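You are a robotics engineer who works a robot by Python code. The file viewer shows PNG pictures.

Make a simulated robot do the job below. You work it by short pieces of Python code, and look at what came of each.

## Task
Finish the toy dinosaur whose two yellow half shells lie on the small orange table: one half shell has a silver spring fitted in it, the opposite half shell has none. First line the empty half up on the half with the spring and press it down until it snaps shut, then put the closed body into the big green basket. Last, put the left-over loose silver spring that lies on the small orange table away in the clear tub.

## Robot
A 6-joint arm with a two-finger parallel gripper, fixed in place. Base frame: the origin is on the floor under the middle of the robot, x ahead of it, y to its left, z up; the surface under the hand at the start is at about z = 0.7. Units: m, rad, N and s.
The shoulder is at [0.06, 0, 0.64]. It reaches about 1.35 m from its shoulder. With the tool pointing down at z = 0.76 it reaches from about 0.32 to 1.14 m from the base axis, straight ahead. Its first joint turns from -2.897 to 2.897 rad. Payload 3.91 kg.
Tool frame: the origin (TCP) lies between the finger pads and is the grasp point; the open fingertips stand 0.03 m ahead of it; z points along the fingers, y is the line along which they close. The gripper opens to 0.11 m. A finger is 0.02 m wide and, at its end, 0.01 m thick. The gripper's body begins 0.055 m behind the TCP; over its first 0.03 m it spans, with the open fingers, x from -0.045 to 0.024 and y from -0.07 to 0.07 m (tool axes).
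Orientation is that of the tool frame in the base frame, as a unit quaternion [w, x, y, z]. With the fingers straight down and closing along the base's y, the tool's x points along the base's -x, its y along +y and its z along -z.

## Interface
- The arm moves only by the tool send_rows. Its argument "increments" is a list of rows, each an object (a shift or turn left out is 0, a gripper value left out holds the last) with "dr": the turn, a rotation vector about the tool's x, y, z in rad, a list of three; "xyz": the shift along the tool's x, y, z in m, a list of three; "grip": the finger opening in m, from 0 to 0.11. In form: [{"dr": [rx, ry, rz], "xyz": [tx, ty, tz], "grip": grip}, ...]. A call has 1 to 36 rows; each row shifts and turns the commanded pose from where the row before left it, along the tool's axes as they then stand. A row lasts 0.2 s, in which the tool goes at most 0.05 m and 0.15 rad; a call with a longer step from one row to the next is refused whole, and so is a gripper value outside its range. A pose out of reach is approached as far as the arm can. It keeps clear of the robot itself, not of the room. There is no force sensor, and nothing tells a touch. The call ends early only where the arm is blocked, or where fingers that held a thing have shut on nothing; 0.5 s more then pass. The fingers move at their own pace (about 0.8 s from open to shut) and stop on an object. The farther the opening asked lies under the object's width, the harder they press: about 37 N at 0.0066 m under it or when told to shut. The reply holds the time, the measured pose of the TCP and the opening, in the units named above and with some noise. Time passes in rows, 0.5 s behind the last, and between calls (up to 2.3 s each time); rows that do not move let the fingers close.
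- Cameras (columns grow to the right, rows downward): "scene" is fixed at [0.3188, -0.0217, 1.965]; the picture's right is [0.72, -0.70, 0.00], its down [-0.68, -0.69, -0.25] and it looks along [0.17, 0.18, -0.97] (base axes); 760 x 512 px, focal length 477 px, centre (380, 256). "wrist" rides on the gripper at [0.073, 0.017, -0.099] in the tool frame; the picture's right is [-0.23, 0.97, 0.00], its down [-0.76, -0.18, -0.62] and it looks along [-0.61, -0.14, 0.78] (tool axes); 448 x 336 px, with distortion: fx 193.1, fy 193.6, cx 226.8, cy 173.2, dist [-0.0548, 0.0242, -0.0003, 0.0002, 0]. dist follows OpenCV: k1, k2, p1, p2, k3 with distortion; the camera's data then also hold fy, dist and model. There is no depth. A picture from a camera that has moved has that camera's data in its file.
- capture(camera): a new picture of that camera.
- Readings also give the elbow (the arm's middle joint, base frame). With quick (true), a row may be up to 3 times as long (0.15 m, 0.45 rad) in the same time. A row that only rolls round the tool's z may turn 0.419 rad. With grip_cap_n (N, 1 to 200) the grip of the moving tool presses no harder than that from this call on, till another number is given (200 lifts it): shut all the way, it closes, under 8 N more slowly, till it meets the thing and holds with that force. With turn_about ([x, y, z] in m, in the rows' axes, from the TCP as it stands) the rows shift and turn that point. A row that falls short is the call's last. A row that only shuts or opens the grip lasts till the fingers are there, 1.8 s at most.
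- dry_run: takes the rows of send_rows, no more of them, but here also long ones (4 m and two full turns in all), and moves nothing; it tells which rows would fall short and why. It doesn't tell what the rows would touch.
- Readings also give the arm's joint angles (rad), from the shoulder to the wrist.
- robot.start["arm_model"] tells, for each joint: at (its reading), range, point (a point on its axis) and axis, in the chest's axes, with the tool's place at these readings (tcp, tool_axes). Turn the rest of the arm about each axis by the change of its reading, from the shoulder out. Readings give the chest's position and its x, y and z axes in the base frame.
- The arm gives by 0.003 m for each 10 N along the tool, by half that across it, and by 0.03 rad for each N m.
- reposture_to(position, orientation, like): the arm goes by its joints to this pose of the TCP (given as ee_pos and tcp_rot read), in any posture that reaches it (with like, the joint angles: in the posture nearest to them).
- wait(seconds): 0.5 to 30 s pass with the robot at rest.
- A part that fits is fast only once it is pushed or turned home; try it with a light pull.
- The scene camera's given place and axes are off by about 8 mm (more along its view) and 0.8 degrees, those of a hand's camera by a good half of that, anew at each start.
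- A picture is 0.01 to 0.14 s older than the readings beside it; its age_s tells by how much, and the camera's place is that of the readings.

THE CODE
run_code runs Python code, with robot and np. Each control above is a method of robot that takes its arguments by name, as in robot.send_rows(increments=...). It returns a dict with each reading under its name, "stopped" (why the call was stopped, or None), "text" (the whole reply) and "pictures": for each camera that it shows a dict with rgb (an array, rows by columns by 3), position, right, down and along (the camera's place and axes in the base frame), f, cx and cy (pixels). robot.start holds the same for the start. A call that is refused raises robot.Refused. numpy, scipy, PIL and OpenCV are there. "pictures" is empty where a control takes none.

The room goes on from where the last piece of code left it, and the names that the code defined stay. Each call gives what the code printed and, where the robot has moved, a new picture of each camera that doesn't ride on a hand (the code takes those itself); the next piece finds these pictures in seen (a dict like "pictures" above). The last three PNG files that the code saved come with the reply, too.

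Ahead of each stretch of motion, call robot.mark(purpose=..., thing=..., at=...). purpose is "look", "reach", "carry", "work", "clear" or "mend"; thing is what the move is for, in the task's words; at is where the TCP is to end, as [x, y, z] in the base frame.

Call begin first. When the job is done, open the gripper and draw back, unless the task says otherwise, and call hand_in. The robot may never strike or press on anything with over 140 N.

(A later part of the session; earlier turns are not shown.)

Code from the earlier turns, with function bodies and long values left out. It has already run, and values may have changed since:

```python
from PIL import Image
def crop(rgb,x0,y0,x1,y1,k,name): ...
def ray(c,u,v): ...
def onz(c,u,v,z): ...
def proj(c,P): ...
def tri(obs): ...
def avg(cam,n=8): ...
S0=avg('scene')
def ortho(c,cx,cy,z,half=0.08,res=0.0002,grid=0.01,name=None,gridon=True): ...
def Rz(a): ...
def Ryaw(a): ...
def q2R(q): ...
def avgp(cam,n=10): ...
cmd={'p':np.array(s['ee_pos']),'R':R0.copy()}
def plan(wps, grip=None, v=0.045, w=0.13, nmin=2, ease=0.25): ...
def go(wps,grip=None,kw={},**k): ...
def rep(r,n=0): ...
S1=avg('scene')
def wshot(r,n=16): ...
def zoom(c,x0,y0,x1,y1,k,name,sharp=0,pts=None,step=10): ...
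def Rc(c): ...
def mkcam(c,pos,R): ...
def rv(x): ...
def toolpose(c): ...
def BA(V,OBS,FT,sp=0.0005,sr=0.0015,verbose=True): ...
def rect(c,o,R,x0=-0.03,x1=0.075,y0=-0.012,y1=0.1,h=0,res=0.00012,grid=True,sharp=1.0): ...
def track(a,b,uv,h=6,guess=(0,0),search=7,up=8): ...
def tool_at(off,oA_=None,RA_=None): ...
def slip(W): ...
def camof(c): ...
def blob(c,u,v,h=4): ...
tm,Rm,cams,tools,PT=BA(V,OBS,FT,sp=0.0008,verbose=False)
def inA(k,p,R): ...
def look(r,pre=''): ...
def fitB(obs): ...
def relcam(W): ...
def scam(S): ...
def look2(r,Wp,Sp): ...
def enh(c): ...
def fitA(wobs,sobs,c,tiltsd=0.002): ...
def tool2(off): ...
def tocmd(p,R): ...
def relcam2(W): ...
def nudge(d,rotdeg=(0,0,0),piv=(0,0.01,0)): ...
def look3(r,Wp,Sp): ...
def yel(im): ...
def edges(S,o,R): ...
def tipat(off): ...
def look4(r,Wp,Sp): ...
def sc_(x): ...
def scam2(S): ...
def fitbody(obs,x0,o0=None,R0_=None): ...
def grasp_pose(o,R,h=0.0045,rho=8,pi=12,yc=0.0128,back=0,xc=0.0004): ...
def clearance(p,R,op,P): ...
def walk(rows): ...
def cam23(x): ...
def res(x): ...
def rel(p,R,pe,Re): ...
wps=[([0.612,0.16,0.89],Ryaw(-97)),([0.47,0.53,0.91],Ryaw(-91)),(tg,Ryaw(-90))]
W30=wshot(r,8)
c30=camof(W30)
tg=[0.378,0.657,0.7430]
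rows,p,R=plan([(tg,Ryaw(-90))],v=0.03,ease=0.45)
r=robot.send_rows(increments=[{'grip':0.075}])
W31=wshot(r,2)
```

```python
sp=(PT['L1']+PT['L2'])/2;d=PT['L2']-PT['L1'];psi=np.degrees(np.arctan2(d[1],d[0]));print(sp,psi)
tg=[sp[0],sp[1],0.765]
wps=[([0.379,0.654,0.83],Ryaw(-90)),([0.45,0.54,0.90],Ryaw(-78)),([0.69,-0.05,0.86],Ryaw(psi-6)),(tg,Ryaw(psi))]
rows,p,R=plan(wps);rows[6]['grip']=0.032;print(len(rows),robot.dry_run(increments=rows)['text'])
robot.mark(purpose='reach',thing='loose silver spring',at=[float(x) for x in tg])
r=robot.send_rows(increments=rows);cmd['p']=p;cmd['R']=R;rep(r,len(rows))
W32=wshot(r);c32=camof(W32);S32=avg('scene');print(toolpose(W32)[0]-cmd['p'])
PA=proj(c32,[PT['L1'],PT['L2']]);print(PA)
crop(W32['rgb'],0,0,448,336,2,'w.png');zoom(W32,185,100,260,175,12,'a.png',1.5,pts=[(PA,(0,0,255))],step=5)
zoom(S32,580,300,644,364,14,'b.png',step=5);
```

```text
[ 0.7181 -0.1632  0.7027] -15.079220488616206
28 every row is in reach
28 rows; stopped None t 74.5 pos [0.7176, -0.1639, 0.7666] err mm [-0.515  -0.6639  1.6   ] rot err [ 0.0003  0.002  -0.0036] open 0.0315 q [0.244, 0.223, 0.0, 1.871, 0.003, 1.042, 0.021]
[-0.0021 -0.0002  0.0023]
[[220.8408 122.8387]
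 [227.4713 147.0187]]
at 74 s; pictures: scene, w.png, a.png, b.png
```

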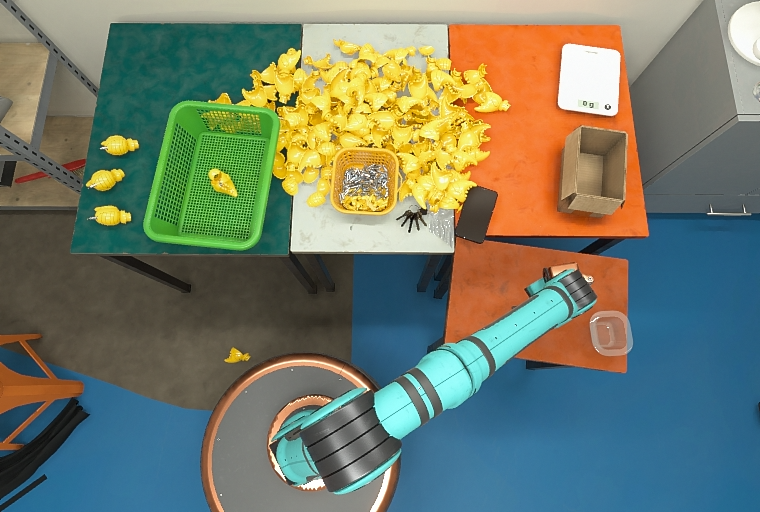

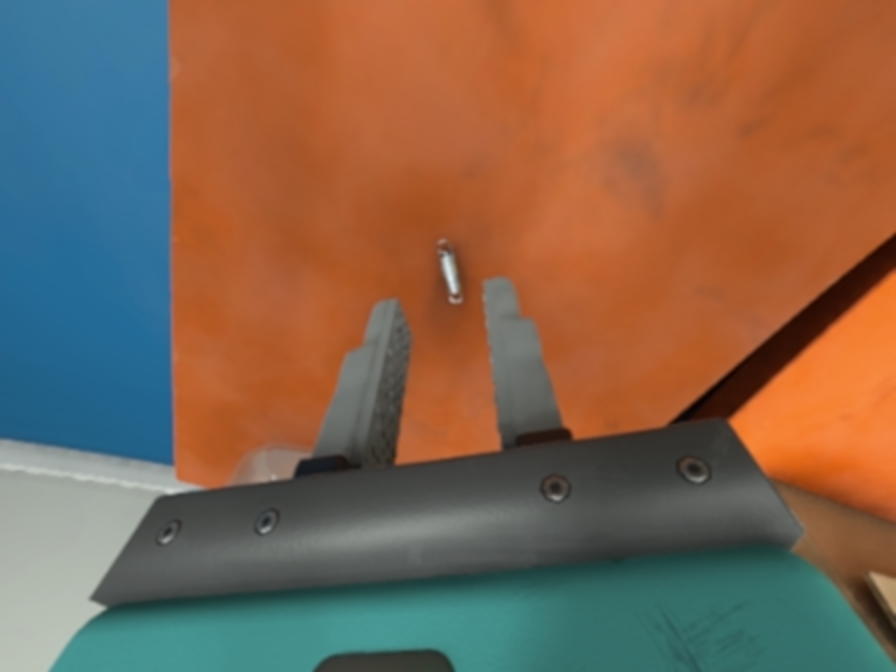

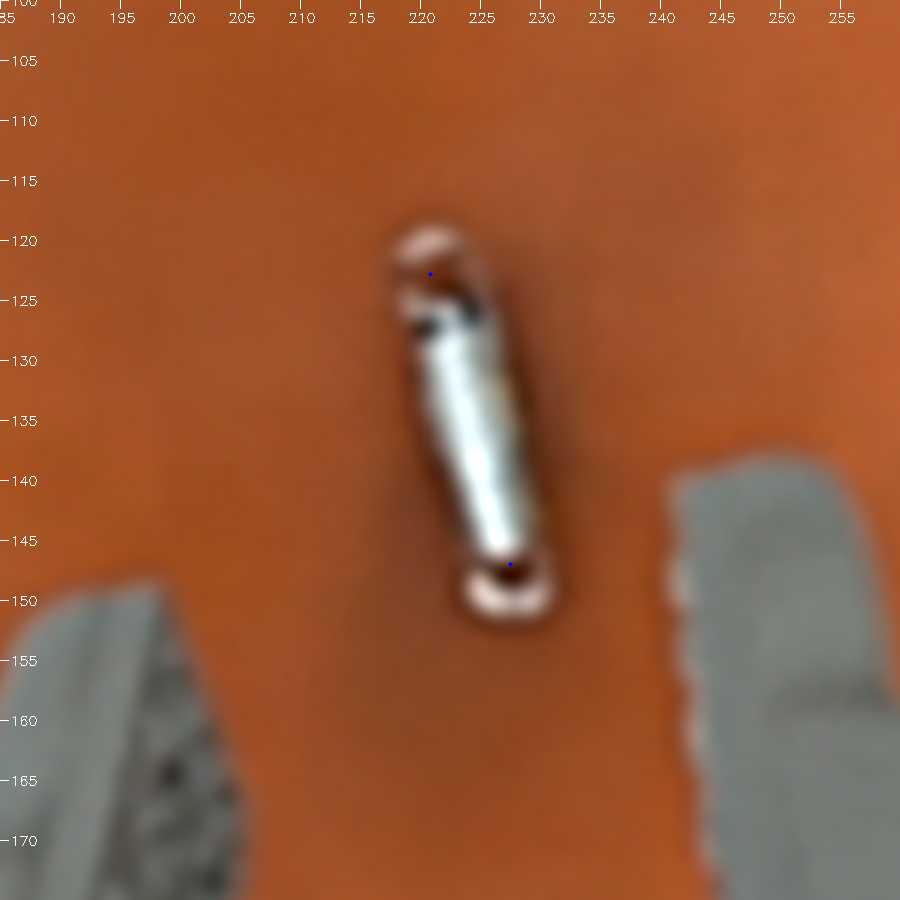

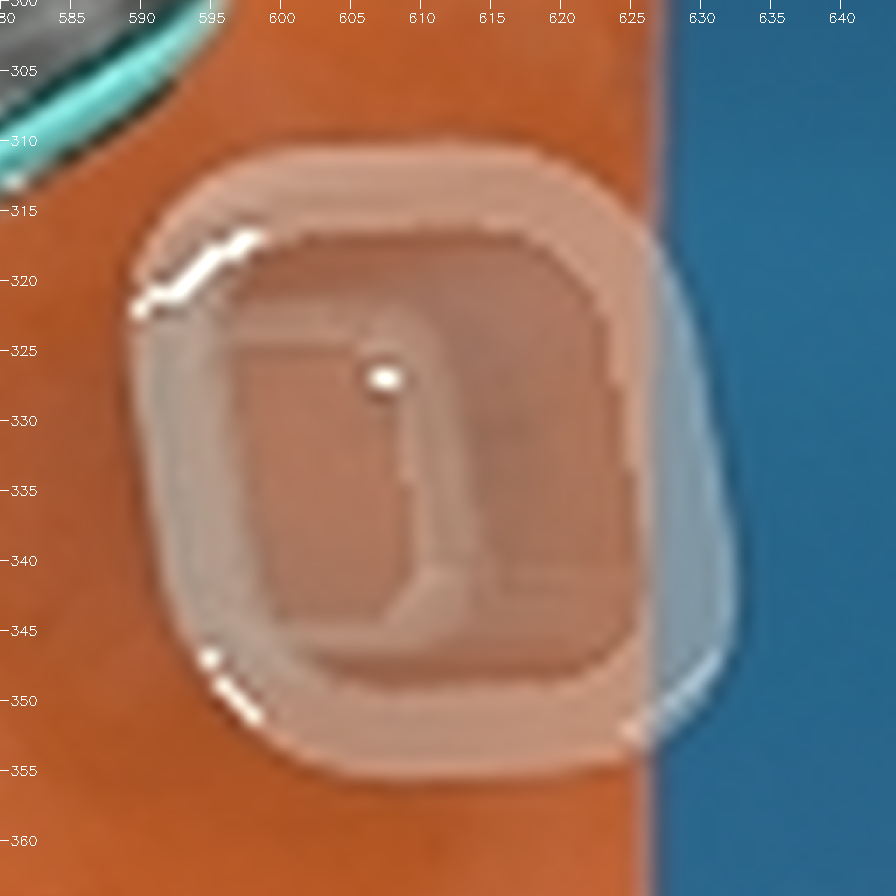

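```python
for z in(0.73,0.74,0.75,0.76,0.77,0.78):
    print(z,onz(cams['3'],153,71,z)[:2],onz(cams['4'],124,97,z)[:2],onz(cams['6'],131,80,z)[:2],'| rim centre',onz(scam2(S32),610.8,332.8,z)[:2],'inner',np.linalg.norm(onz(scam2(S32),597,333,z)-onz(scam2(S32),625,333,z)).round(3),'top y',max(onz(scam2(S32),u,v,z)[1] for u,v in((590,318),(592,314.5),(596,311.5))).round(4))
print('floor centre',onz(scam2(S32),601.5,334,0.702))
ptool=toolpose(W32)[0];tgt=np.array([sp[0]+0.0005,sp[1],0.7305]);tg=cmd['p']+tgt-ptool
robot.mark(purpose='reach',thing='loose silver spring',at=tgt.tolist())
r=go([(tg,Ryaw(psi))],grip=0.024,v=0.012,ease=0.45)
W33=wshot(r);c33=camof(W33);print(toolpose(W33)[0],tgt)
PA=proj(c33,[PT['L1'],PT['L2']]);PB=proj(mkcam(W33,tm,Rm),[[x,0,0.0285] for x in(-.0127,.0127)]);zoom(W33,185,115,260,190,12,'a.png',1.5,pts=[(PA,(0,0,255)),(PB,(0,255,0))],step=5);
```

```text
0.73 [ 0.8211 -0.2718] [ 0.8245 -0.2698] [ 0.8229 -0.2712] | rim centre [ 0.8064 -0.336 ] inner 0.069 top y -0.2754
0.74 [ 0.8173 -0.2729] [ 0.8187 -0.2715] [ 0.8178 -0.2721] | rim centre [ 0.8022 -0.3333] inner 0.068 top y -0.2732
0.75 [ 0.8135 -0.2739] [ 0.8128 -0.2733] [ 0.8128 -0.273 ] | rim centre [ 0.7981 -0.3306] inner 0.067 top y -0.2711
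0.76 [ 0.8097 -0.2749] [ 0.807 -0.275] [ 0.8077 -0.2738] | rim centre [ 0.794 -0.328] inner 0.067 top y -0.2689
0.77 [ 0.8059 -0.2759] [ 0.8011 -0.2767] [ 0.8027 -0.2747] | rim centre [ 0.7899 -0.3253] inner 0.066 top y -0.2667
0.78 [ 0.8021 -0.2769] [ 0.7953 -0.2785] [ 0.7976 -0.2755] | rim centre [ 0.7858 -0.3226] inner 0.066 top y -0.2646
floor centre [ 0.7991 -0.3289  0.702 ]
6 rows; stopped None t 75.8 pos [0.7203, -0.1623, 0.73] err mm [-0.4413  0.7238  1.8318] rot err [ 0.0003  0.002  -0.0036] open 0.0254 q [0.244, 0.255, 0.0, 1.901, 0.003, 0.983, 0.021]
[ 0.7192 -0.1648  0.7319] [ 0.7186 -0.1632  0.7305]
at 76 s; pictures: scene, a.png
```

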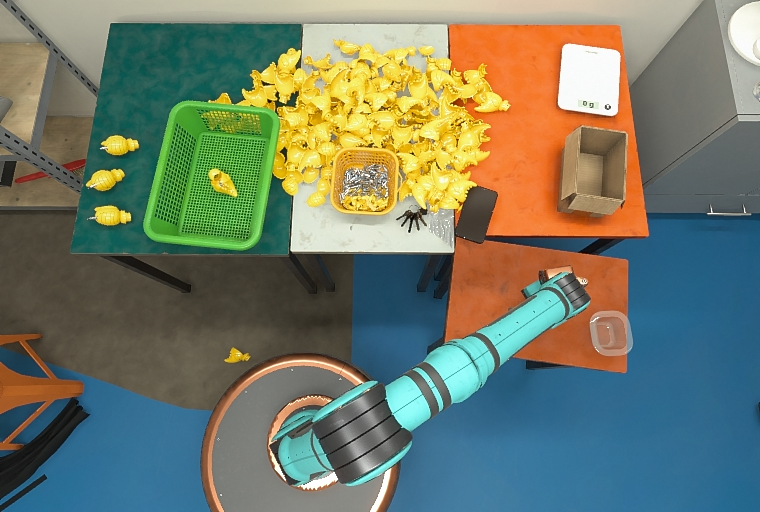

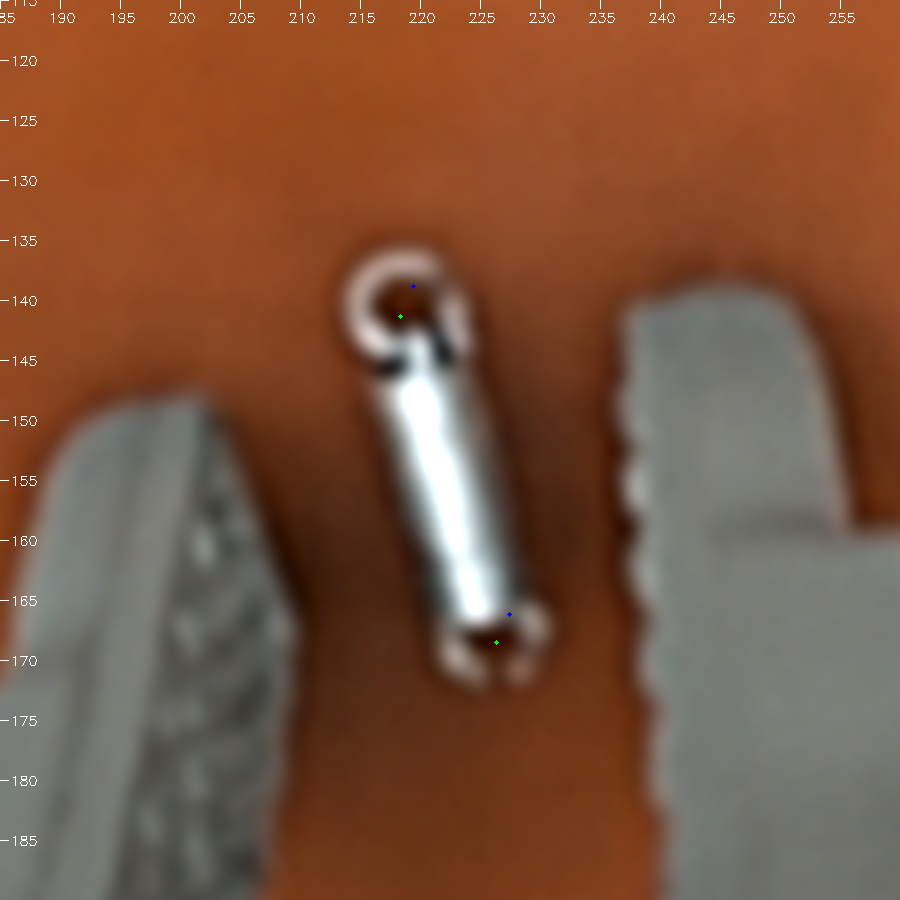

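```python
robot.mark(purpose='reach',thing='loose silver spring',at=tgt.tolist())
r=robot.send_rows(increments=[{'xyz':[0,0,0.0008],'grip':0.0},{'grip':0.0}],grip_cap_n=15);cmd['p']=cmd['p']-[0,0,0.0008];rep(r,2)
W34=wshot(r,4)
if 0.003<r['opening']<0.01:
    tg=cmd['p']+[0.002,-0.004,0.035]
    robot.mark(purpose='carry',thing='loose silver spring',at=tg.tolist())
    r=go([(tg,Ryaw(psi-2))],v=0.02)
W35=wshot(r,4)
Image.fromarray(np.hstack([zoom(W,185,115,260,190,8,None,1.5) for W in (W34,W35)])).save('a.png')
```

```text
2 rows; stopped None t 77.6 pos [0.7201, -0.162, 0.73] err mm [-0.6413  1.0238  2.6318] rot err [-0.0017  0.0022 -0.0036] open 0.0053 q [0.243, 0.257, 0.0, 1.901, 0.0, 0.983, 0.023]
3 rows; stopped None t 78.7 pos [0.7219, -0.1662, 0.7621] err mm [-0.8413  0.8238 -0.2682] rot err [ 0.0023  0.0017 -0.001 ] open 0.0053 q [0.248, 0.234, 0.0, 1.864, 0.002, 1.042, 0.047]
at 79 s; pictures: scene, a.png
```

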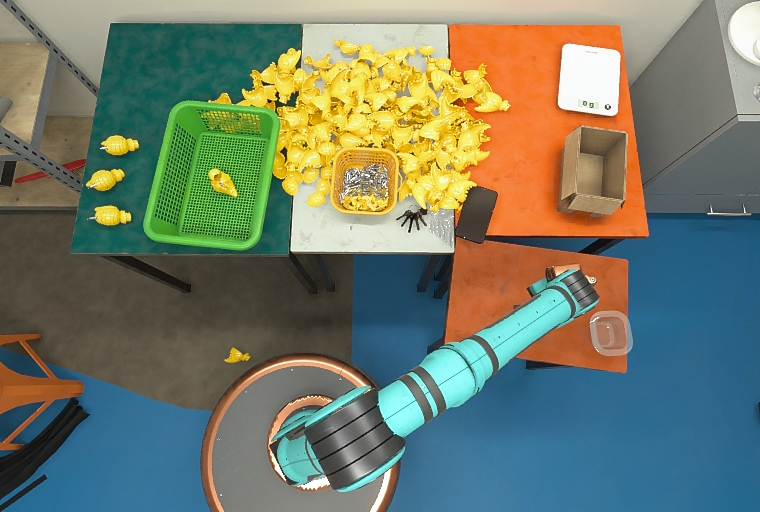

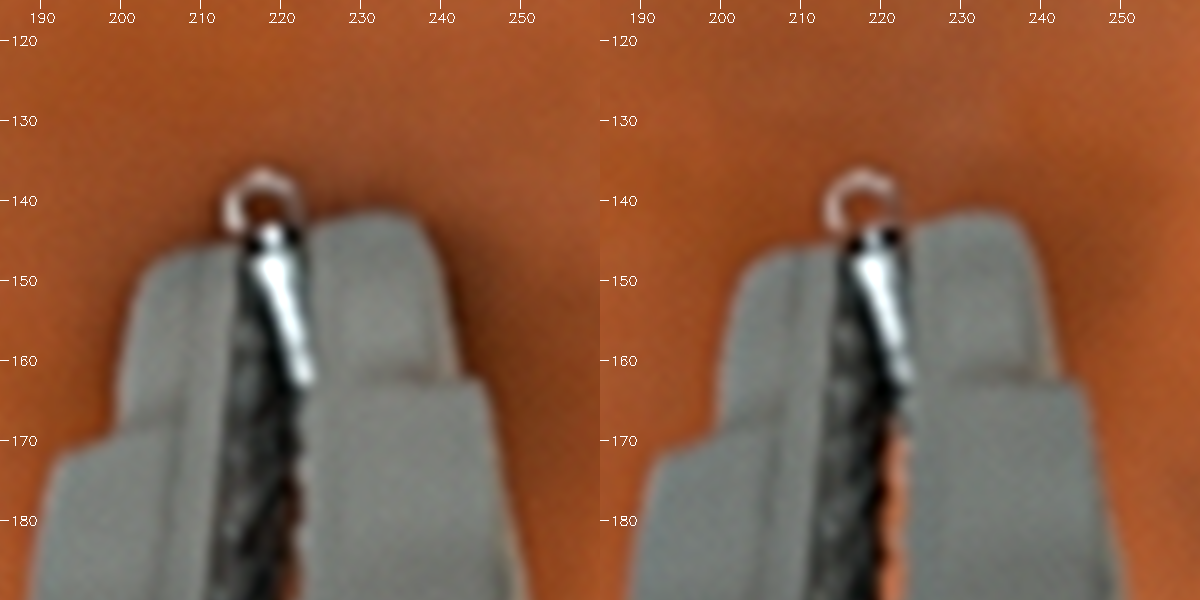

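```python
tg=[0.800,-0.331,0.803]
robot.mark(purpose='carry',thing='loose silver spring, to the clear tub',at=tg)
r=go([([0.75,-0.225,0.81],Ryaw(-27)),(tg,Ryaw(-42))],v=0.04)
W36=wshot(r,8);c36=camof(W36);print(toolpose(W36)[0])
crop(W36['rgb'],0,0,448,336,2,'w.png');ortho(c36,0.8,-0.33,0.75,0.08,0.0002,0.02,'a.png');
```

```text
7 rows; stopped None t 80.5 pos [0.7987, -0.333, 0.8033] err mm [-1.3 -2.   0.3] rot err [ 0.0063 -0.0003 -0.0009] open 0.0053 q [0.424, 0.41, 0.0, 1.529, 0.003, 1.203, 0.307]
[ 0.7964 -0.3329  0.8028]
at 80 s; pictures: scene, w.png, a.png
```

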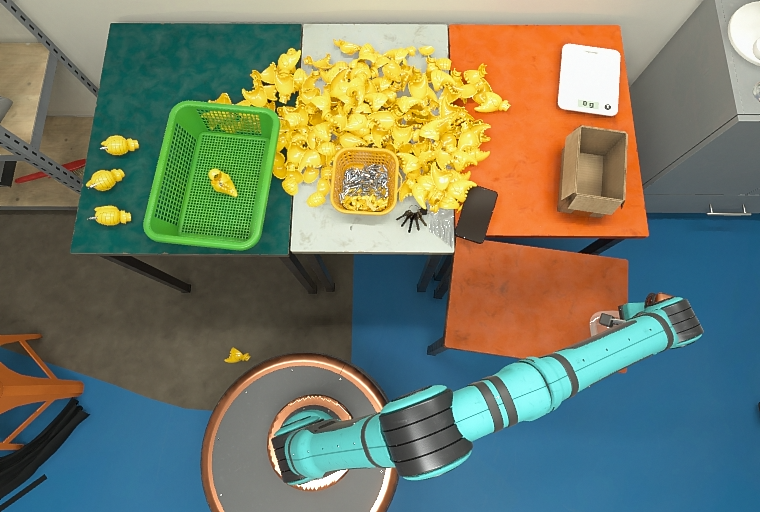

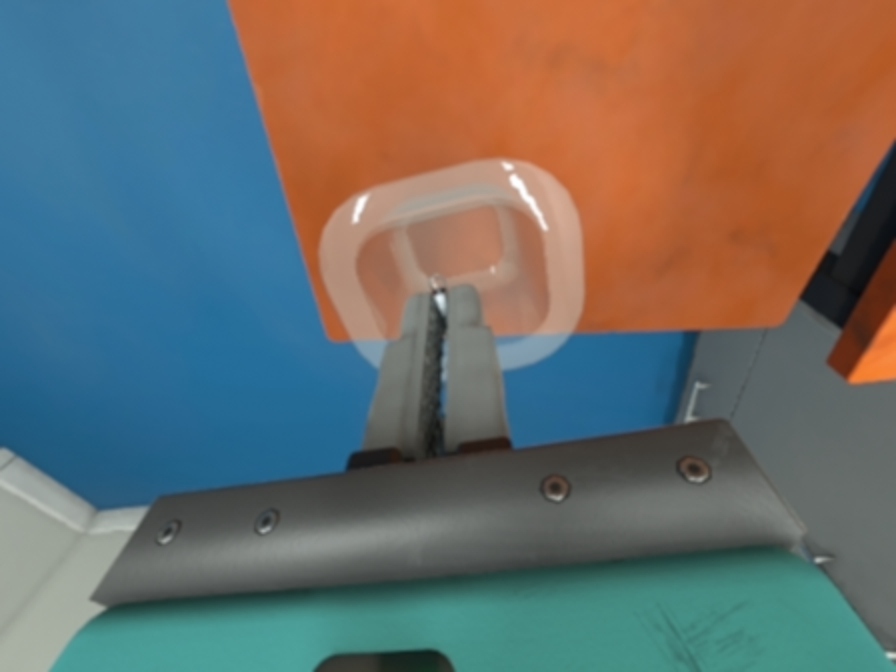

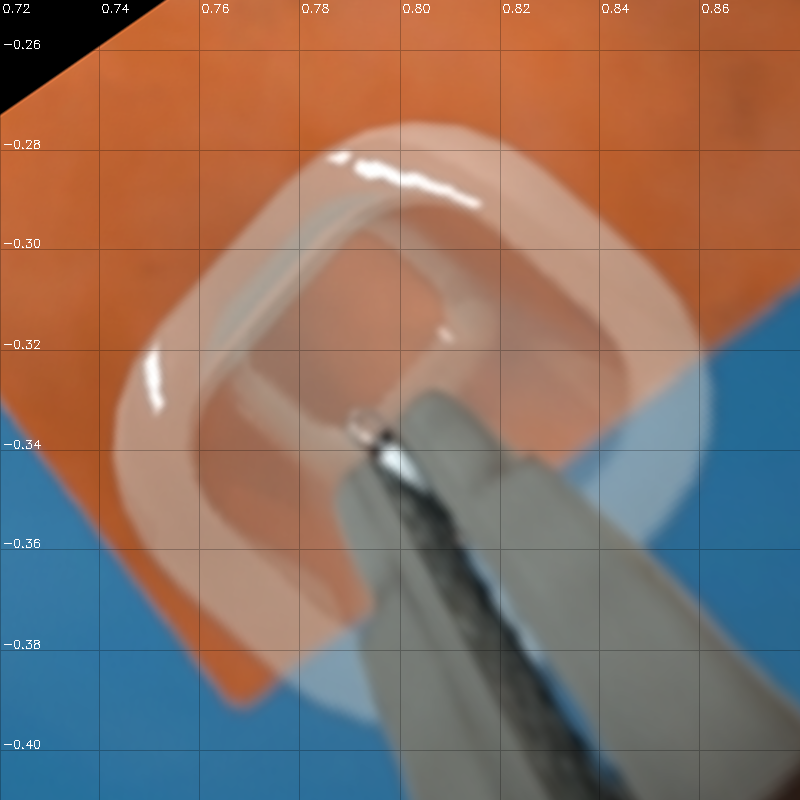

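```python
tgt=np.array([0.8015,-0.334,0.7385]);tg=cmd['p']+tgt-toolpose(W36)[0]
robot.mark(purpose='carry',thing='loose silver spring, into the clear tub',at=tgt.tolist())
r=go([(tg+[-0.001,0,0.04],Ryaw(-42)),(tg,Ryaw(-42))],v=0.02,ease=0.45)
robot.mark(purpose='clear',thing='loose silver spring',at=tgt.tolist())
r=robot.send_rows(increments=[{'grip':0.018}]);rep(r,1)
W37=wshot(r,3);crop(W37['rgb'],0,0,448,336,2,'w.png')
```

```text
6 rows; stopped None t 82.1 pos [0.8064, -0.331, 0.7389] err mm [1.3059 1.092  0.2316] rot err [ 0.0004 -0.0045 -0.0016] open 0.0053 q [0.419, 0.454, 0.0, 1.581, 0.002, 1.1, 0.314]
1 rows; stopped None t 82.6 pos [0.8064, -0.331, 0.7393] err mm [1.3059 1.092  0.6316] rot err [ 0.0012 -0.0026 -0.0016] open 0.0184 q [0.419, 0.454, 0.0, 1.581, 0.002, 1.101, 0.312]
at 83 s; pictures: scene, w.png
```

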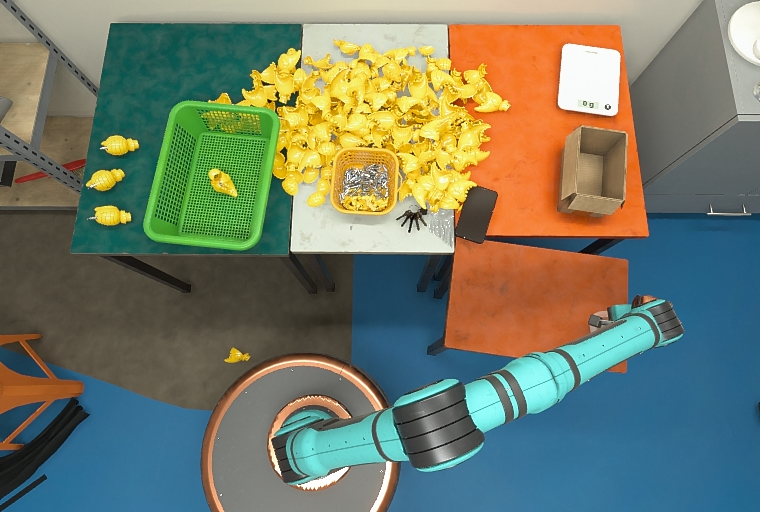

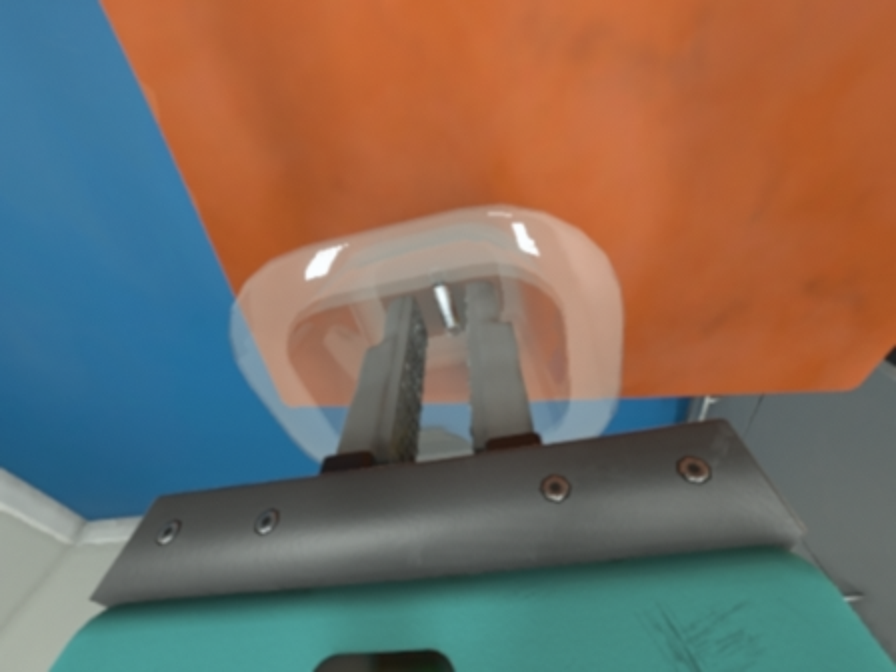

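```python
tg=[0.76,-0.23,0.90]
rows,p,R=plan([(cmd['p']+[0,0,0.075],Ryaw(-42)),(tg,Ryaw(-38))],v=0.035)
k=next(i for i,(q,_) in enumerate(walk(rows)) if q[2]>0.85);rows[k]['grip']=0.11;print(k,len(rows))
robot.mark(purpose='clear',thing='loose silver spring and clear tub',at=tg)
r=robot.send_rows(increments=rows,grip_cap_n=200);cmd['p']=p;cmd['R']=R;rep(r,len(rows))
W38=wshot(r,6);S38=avg('scene')
crop(W38['rgb'],0,0,448,336,2,'w.png')
Image.fromarray(np.hstack([zoom(S38,195,155,250,210,9,None),zoom(S38,583,305,638,360,9,None),zoom(S1,583,305,638,360,9,None)])).save('a.png')
Image.fromarray((np.abs(S38['rgb'].astype(int)-S1['rgb'])*3).clip(0,255).astype(np.uint8)).save('b.png')
```

```text
5 9
9 rows; stopped None t 84.8 pos [0.7605, -0.2308, 0.9005] err mm [ 0.5 -0.8  0.5] rot err [ 0.0007  0.0019 -0.003 ] open 0.11 q [0.319, 0.251, 0.0, 1.573, 0.002, 1.314, 0.346]
at 85 s; pictures: scene, w.png, a.png, b.png
```

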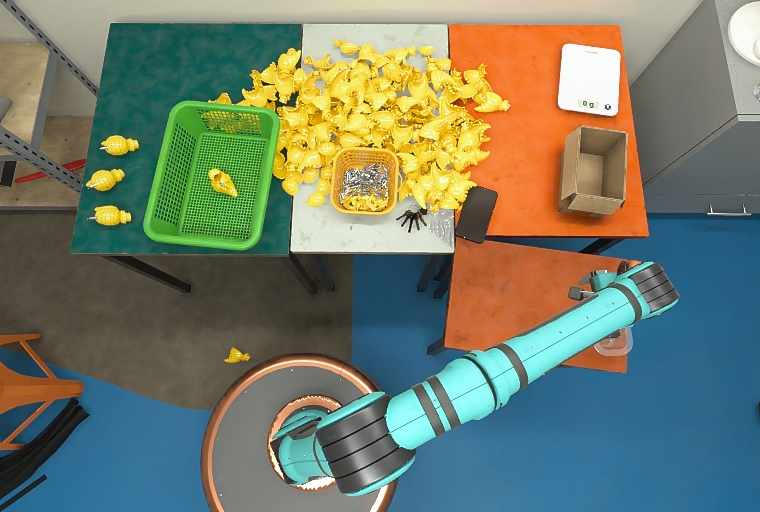

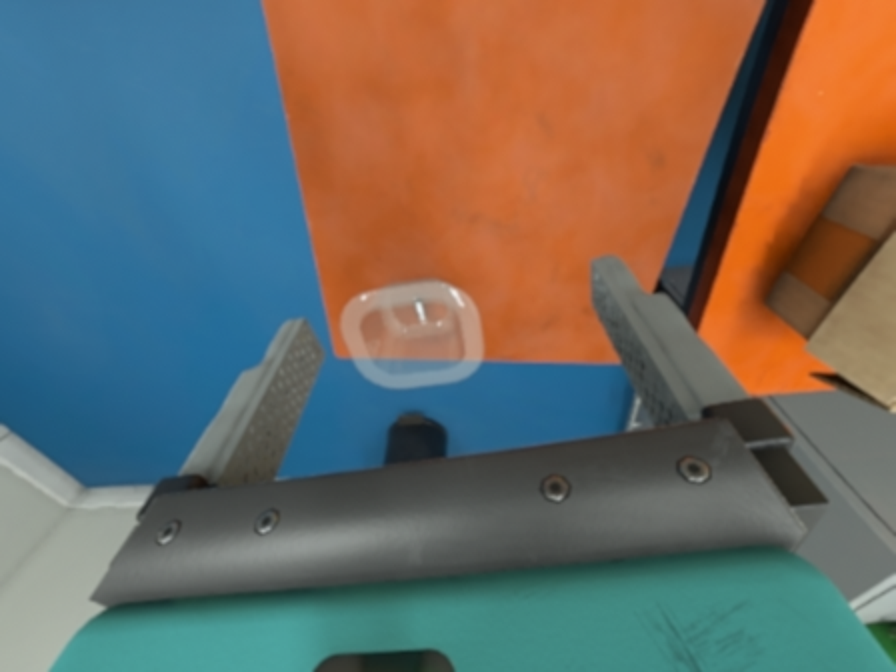

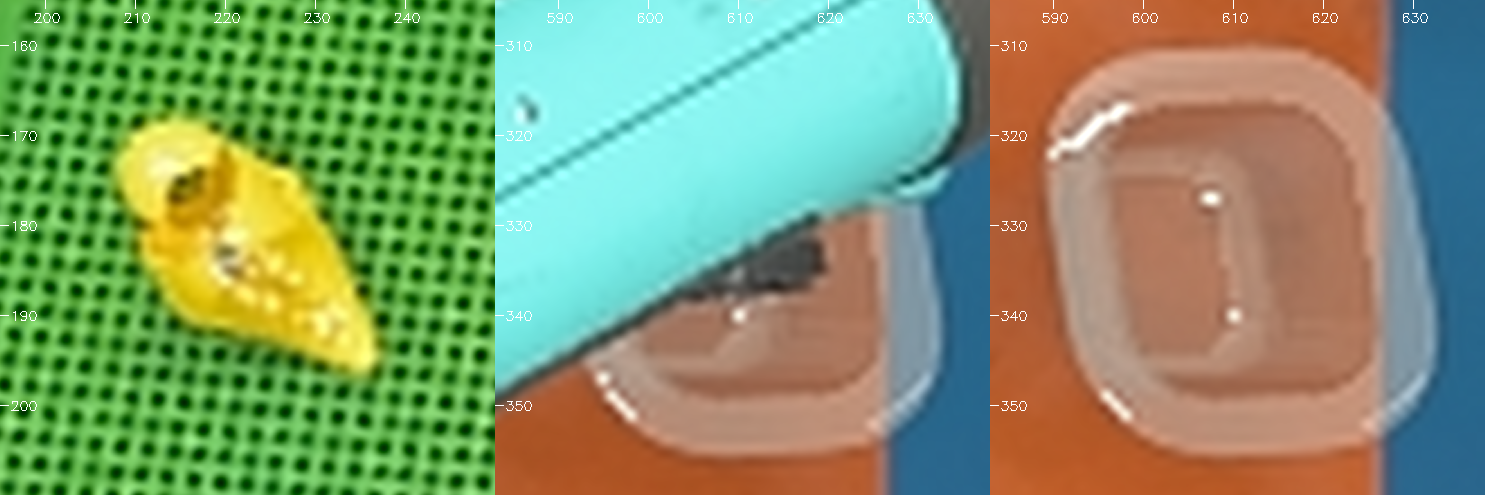

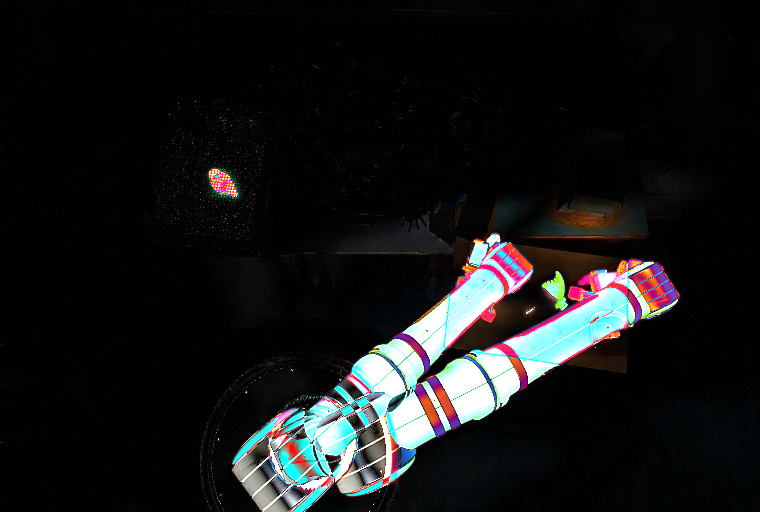

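Request:
hand_in()

```text
Handed in.
```

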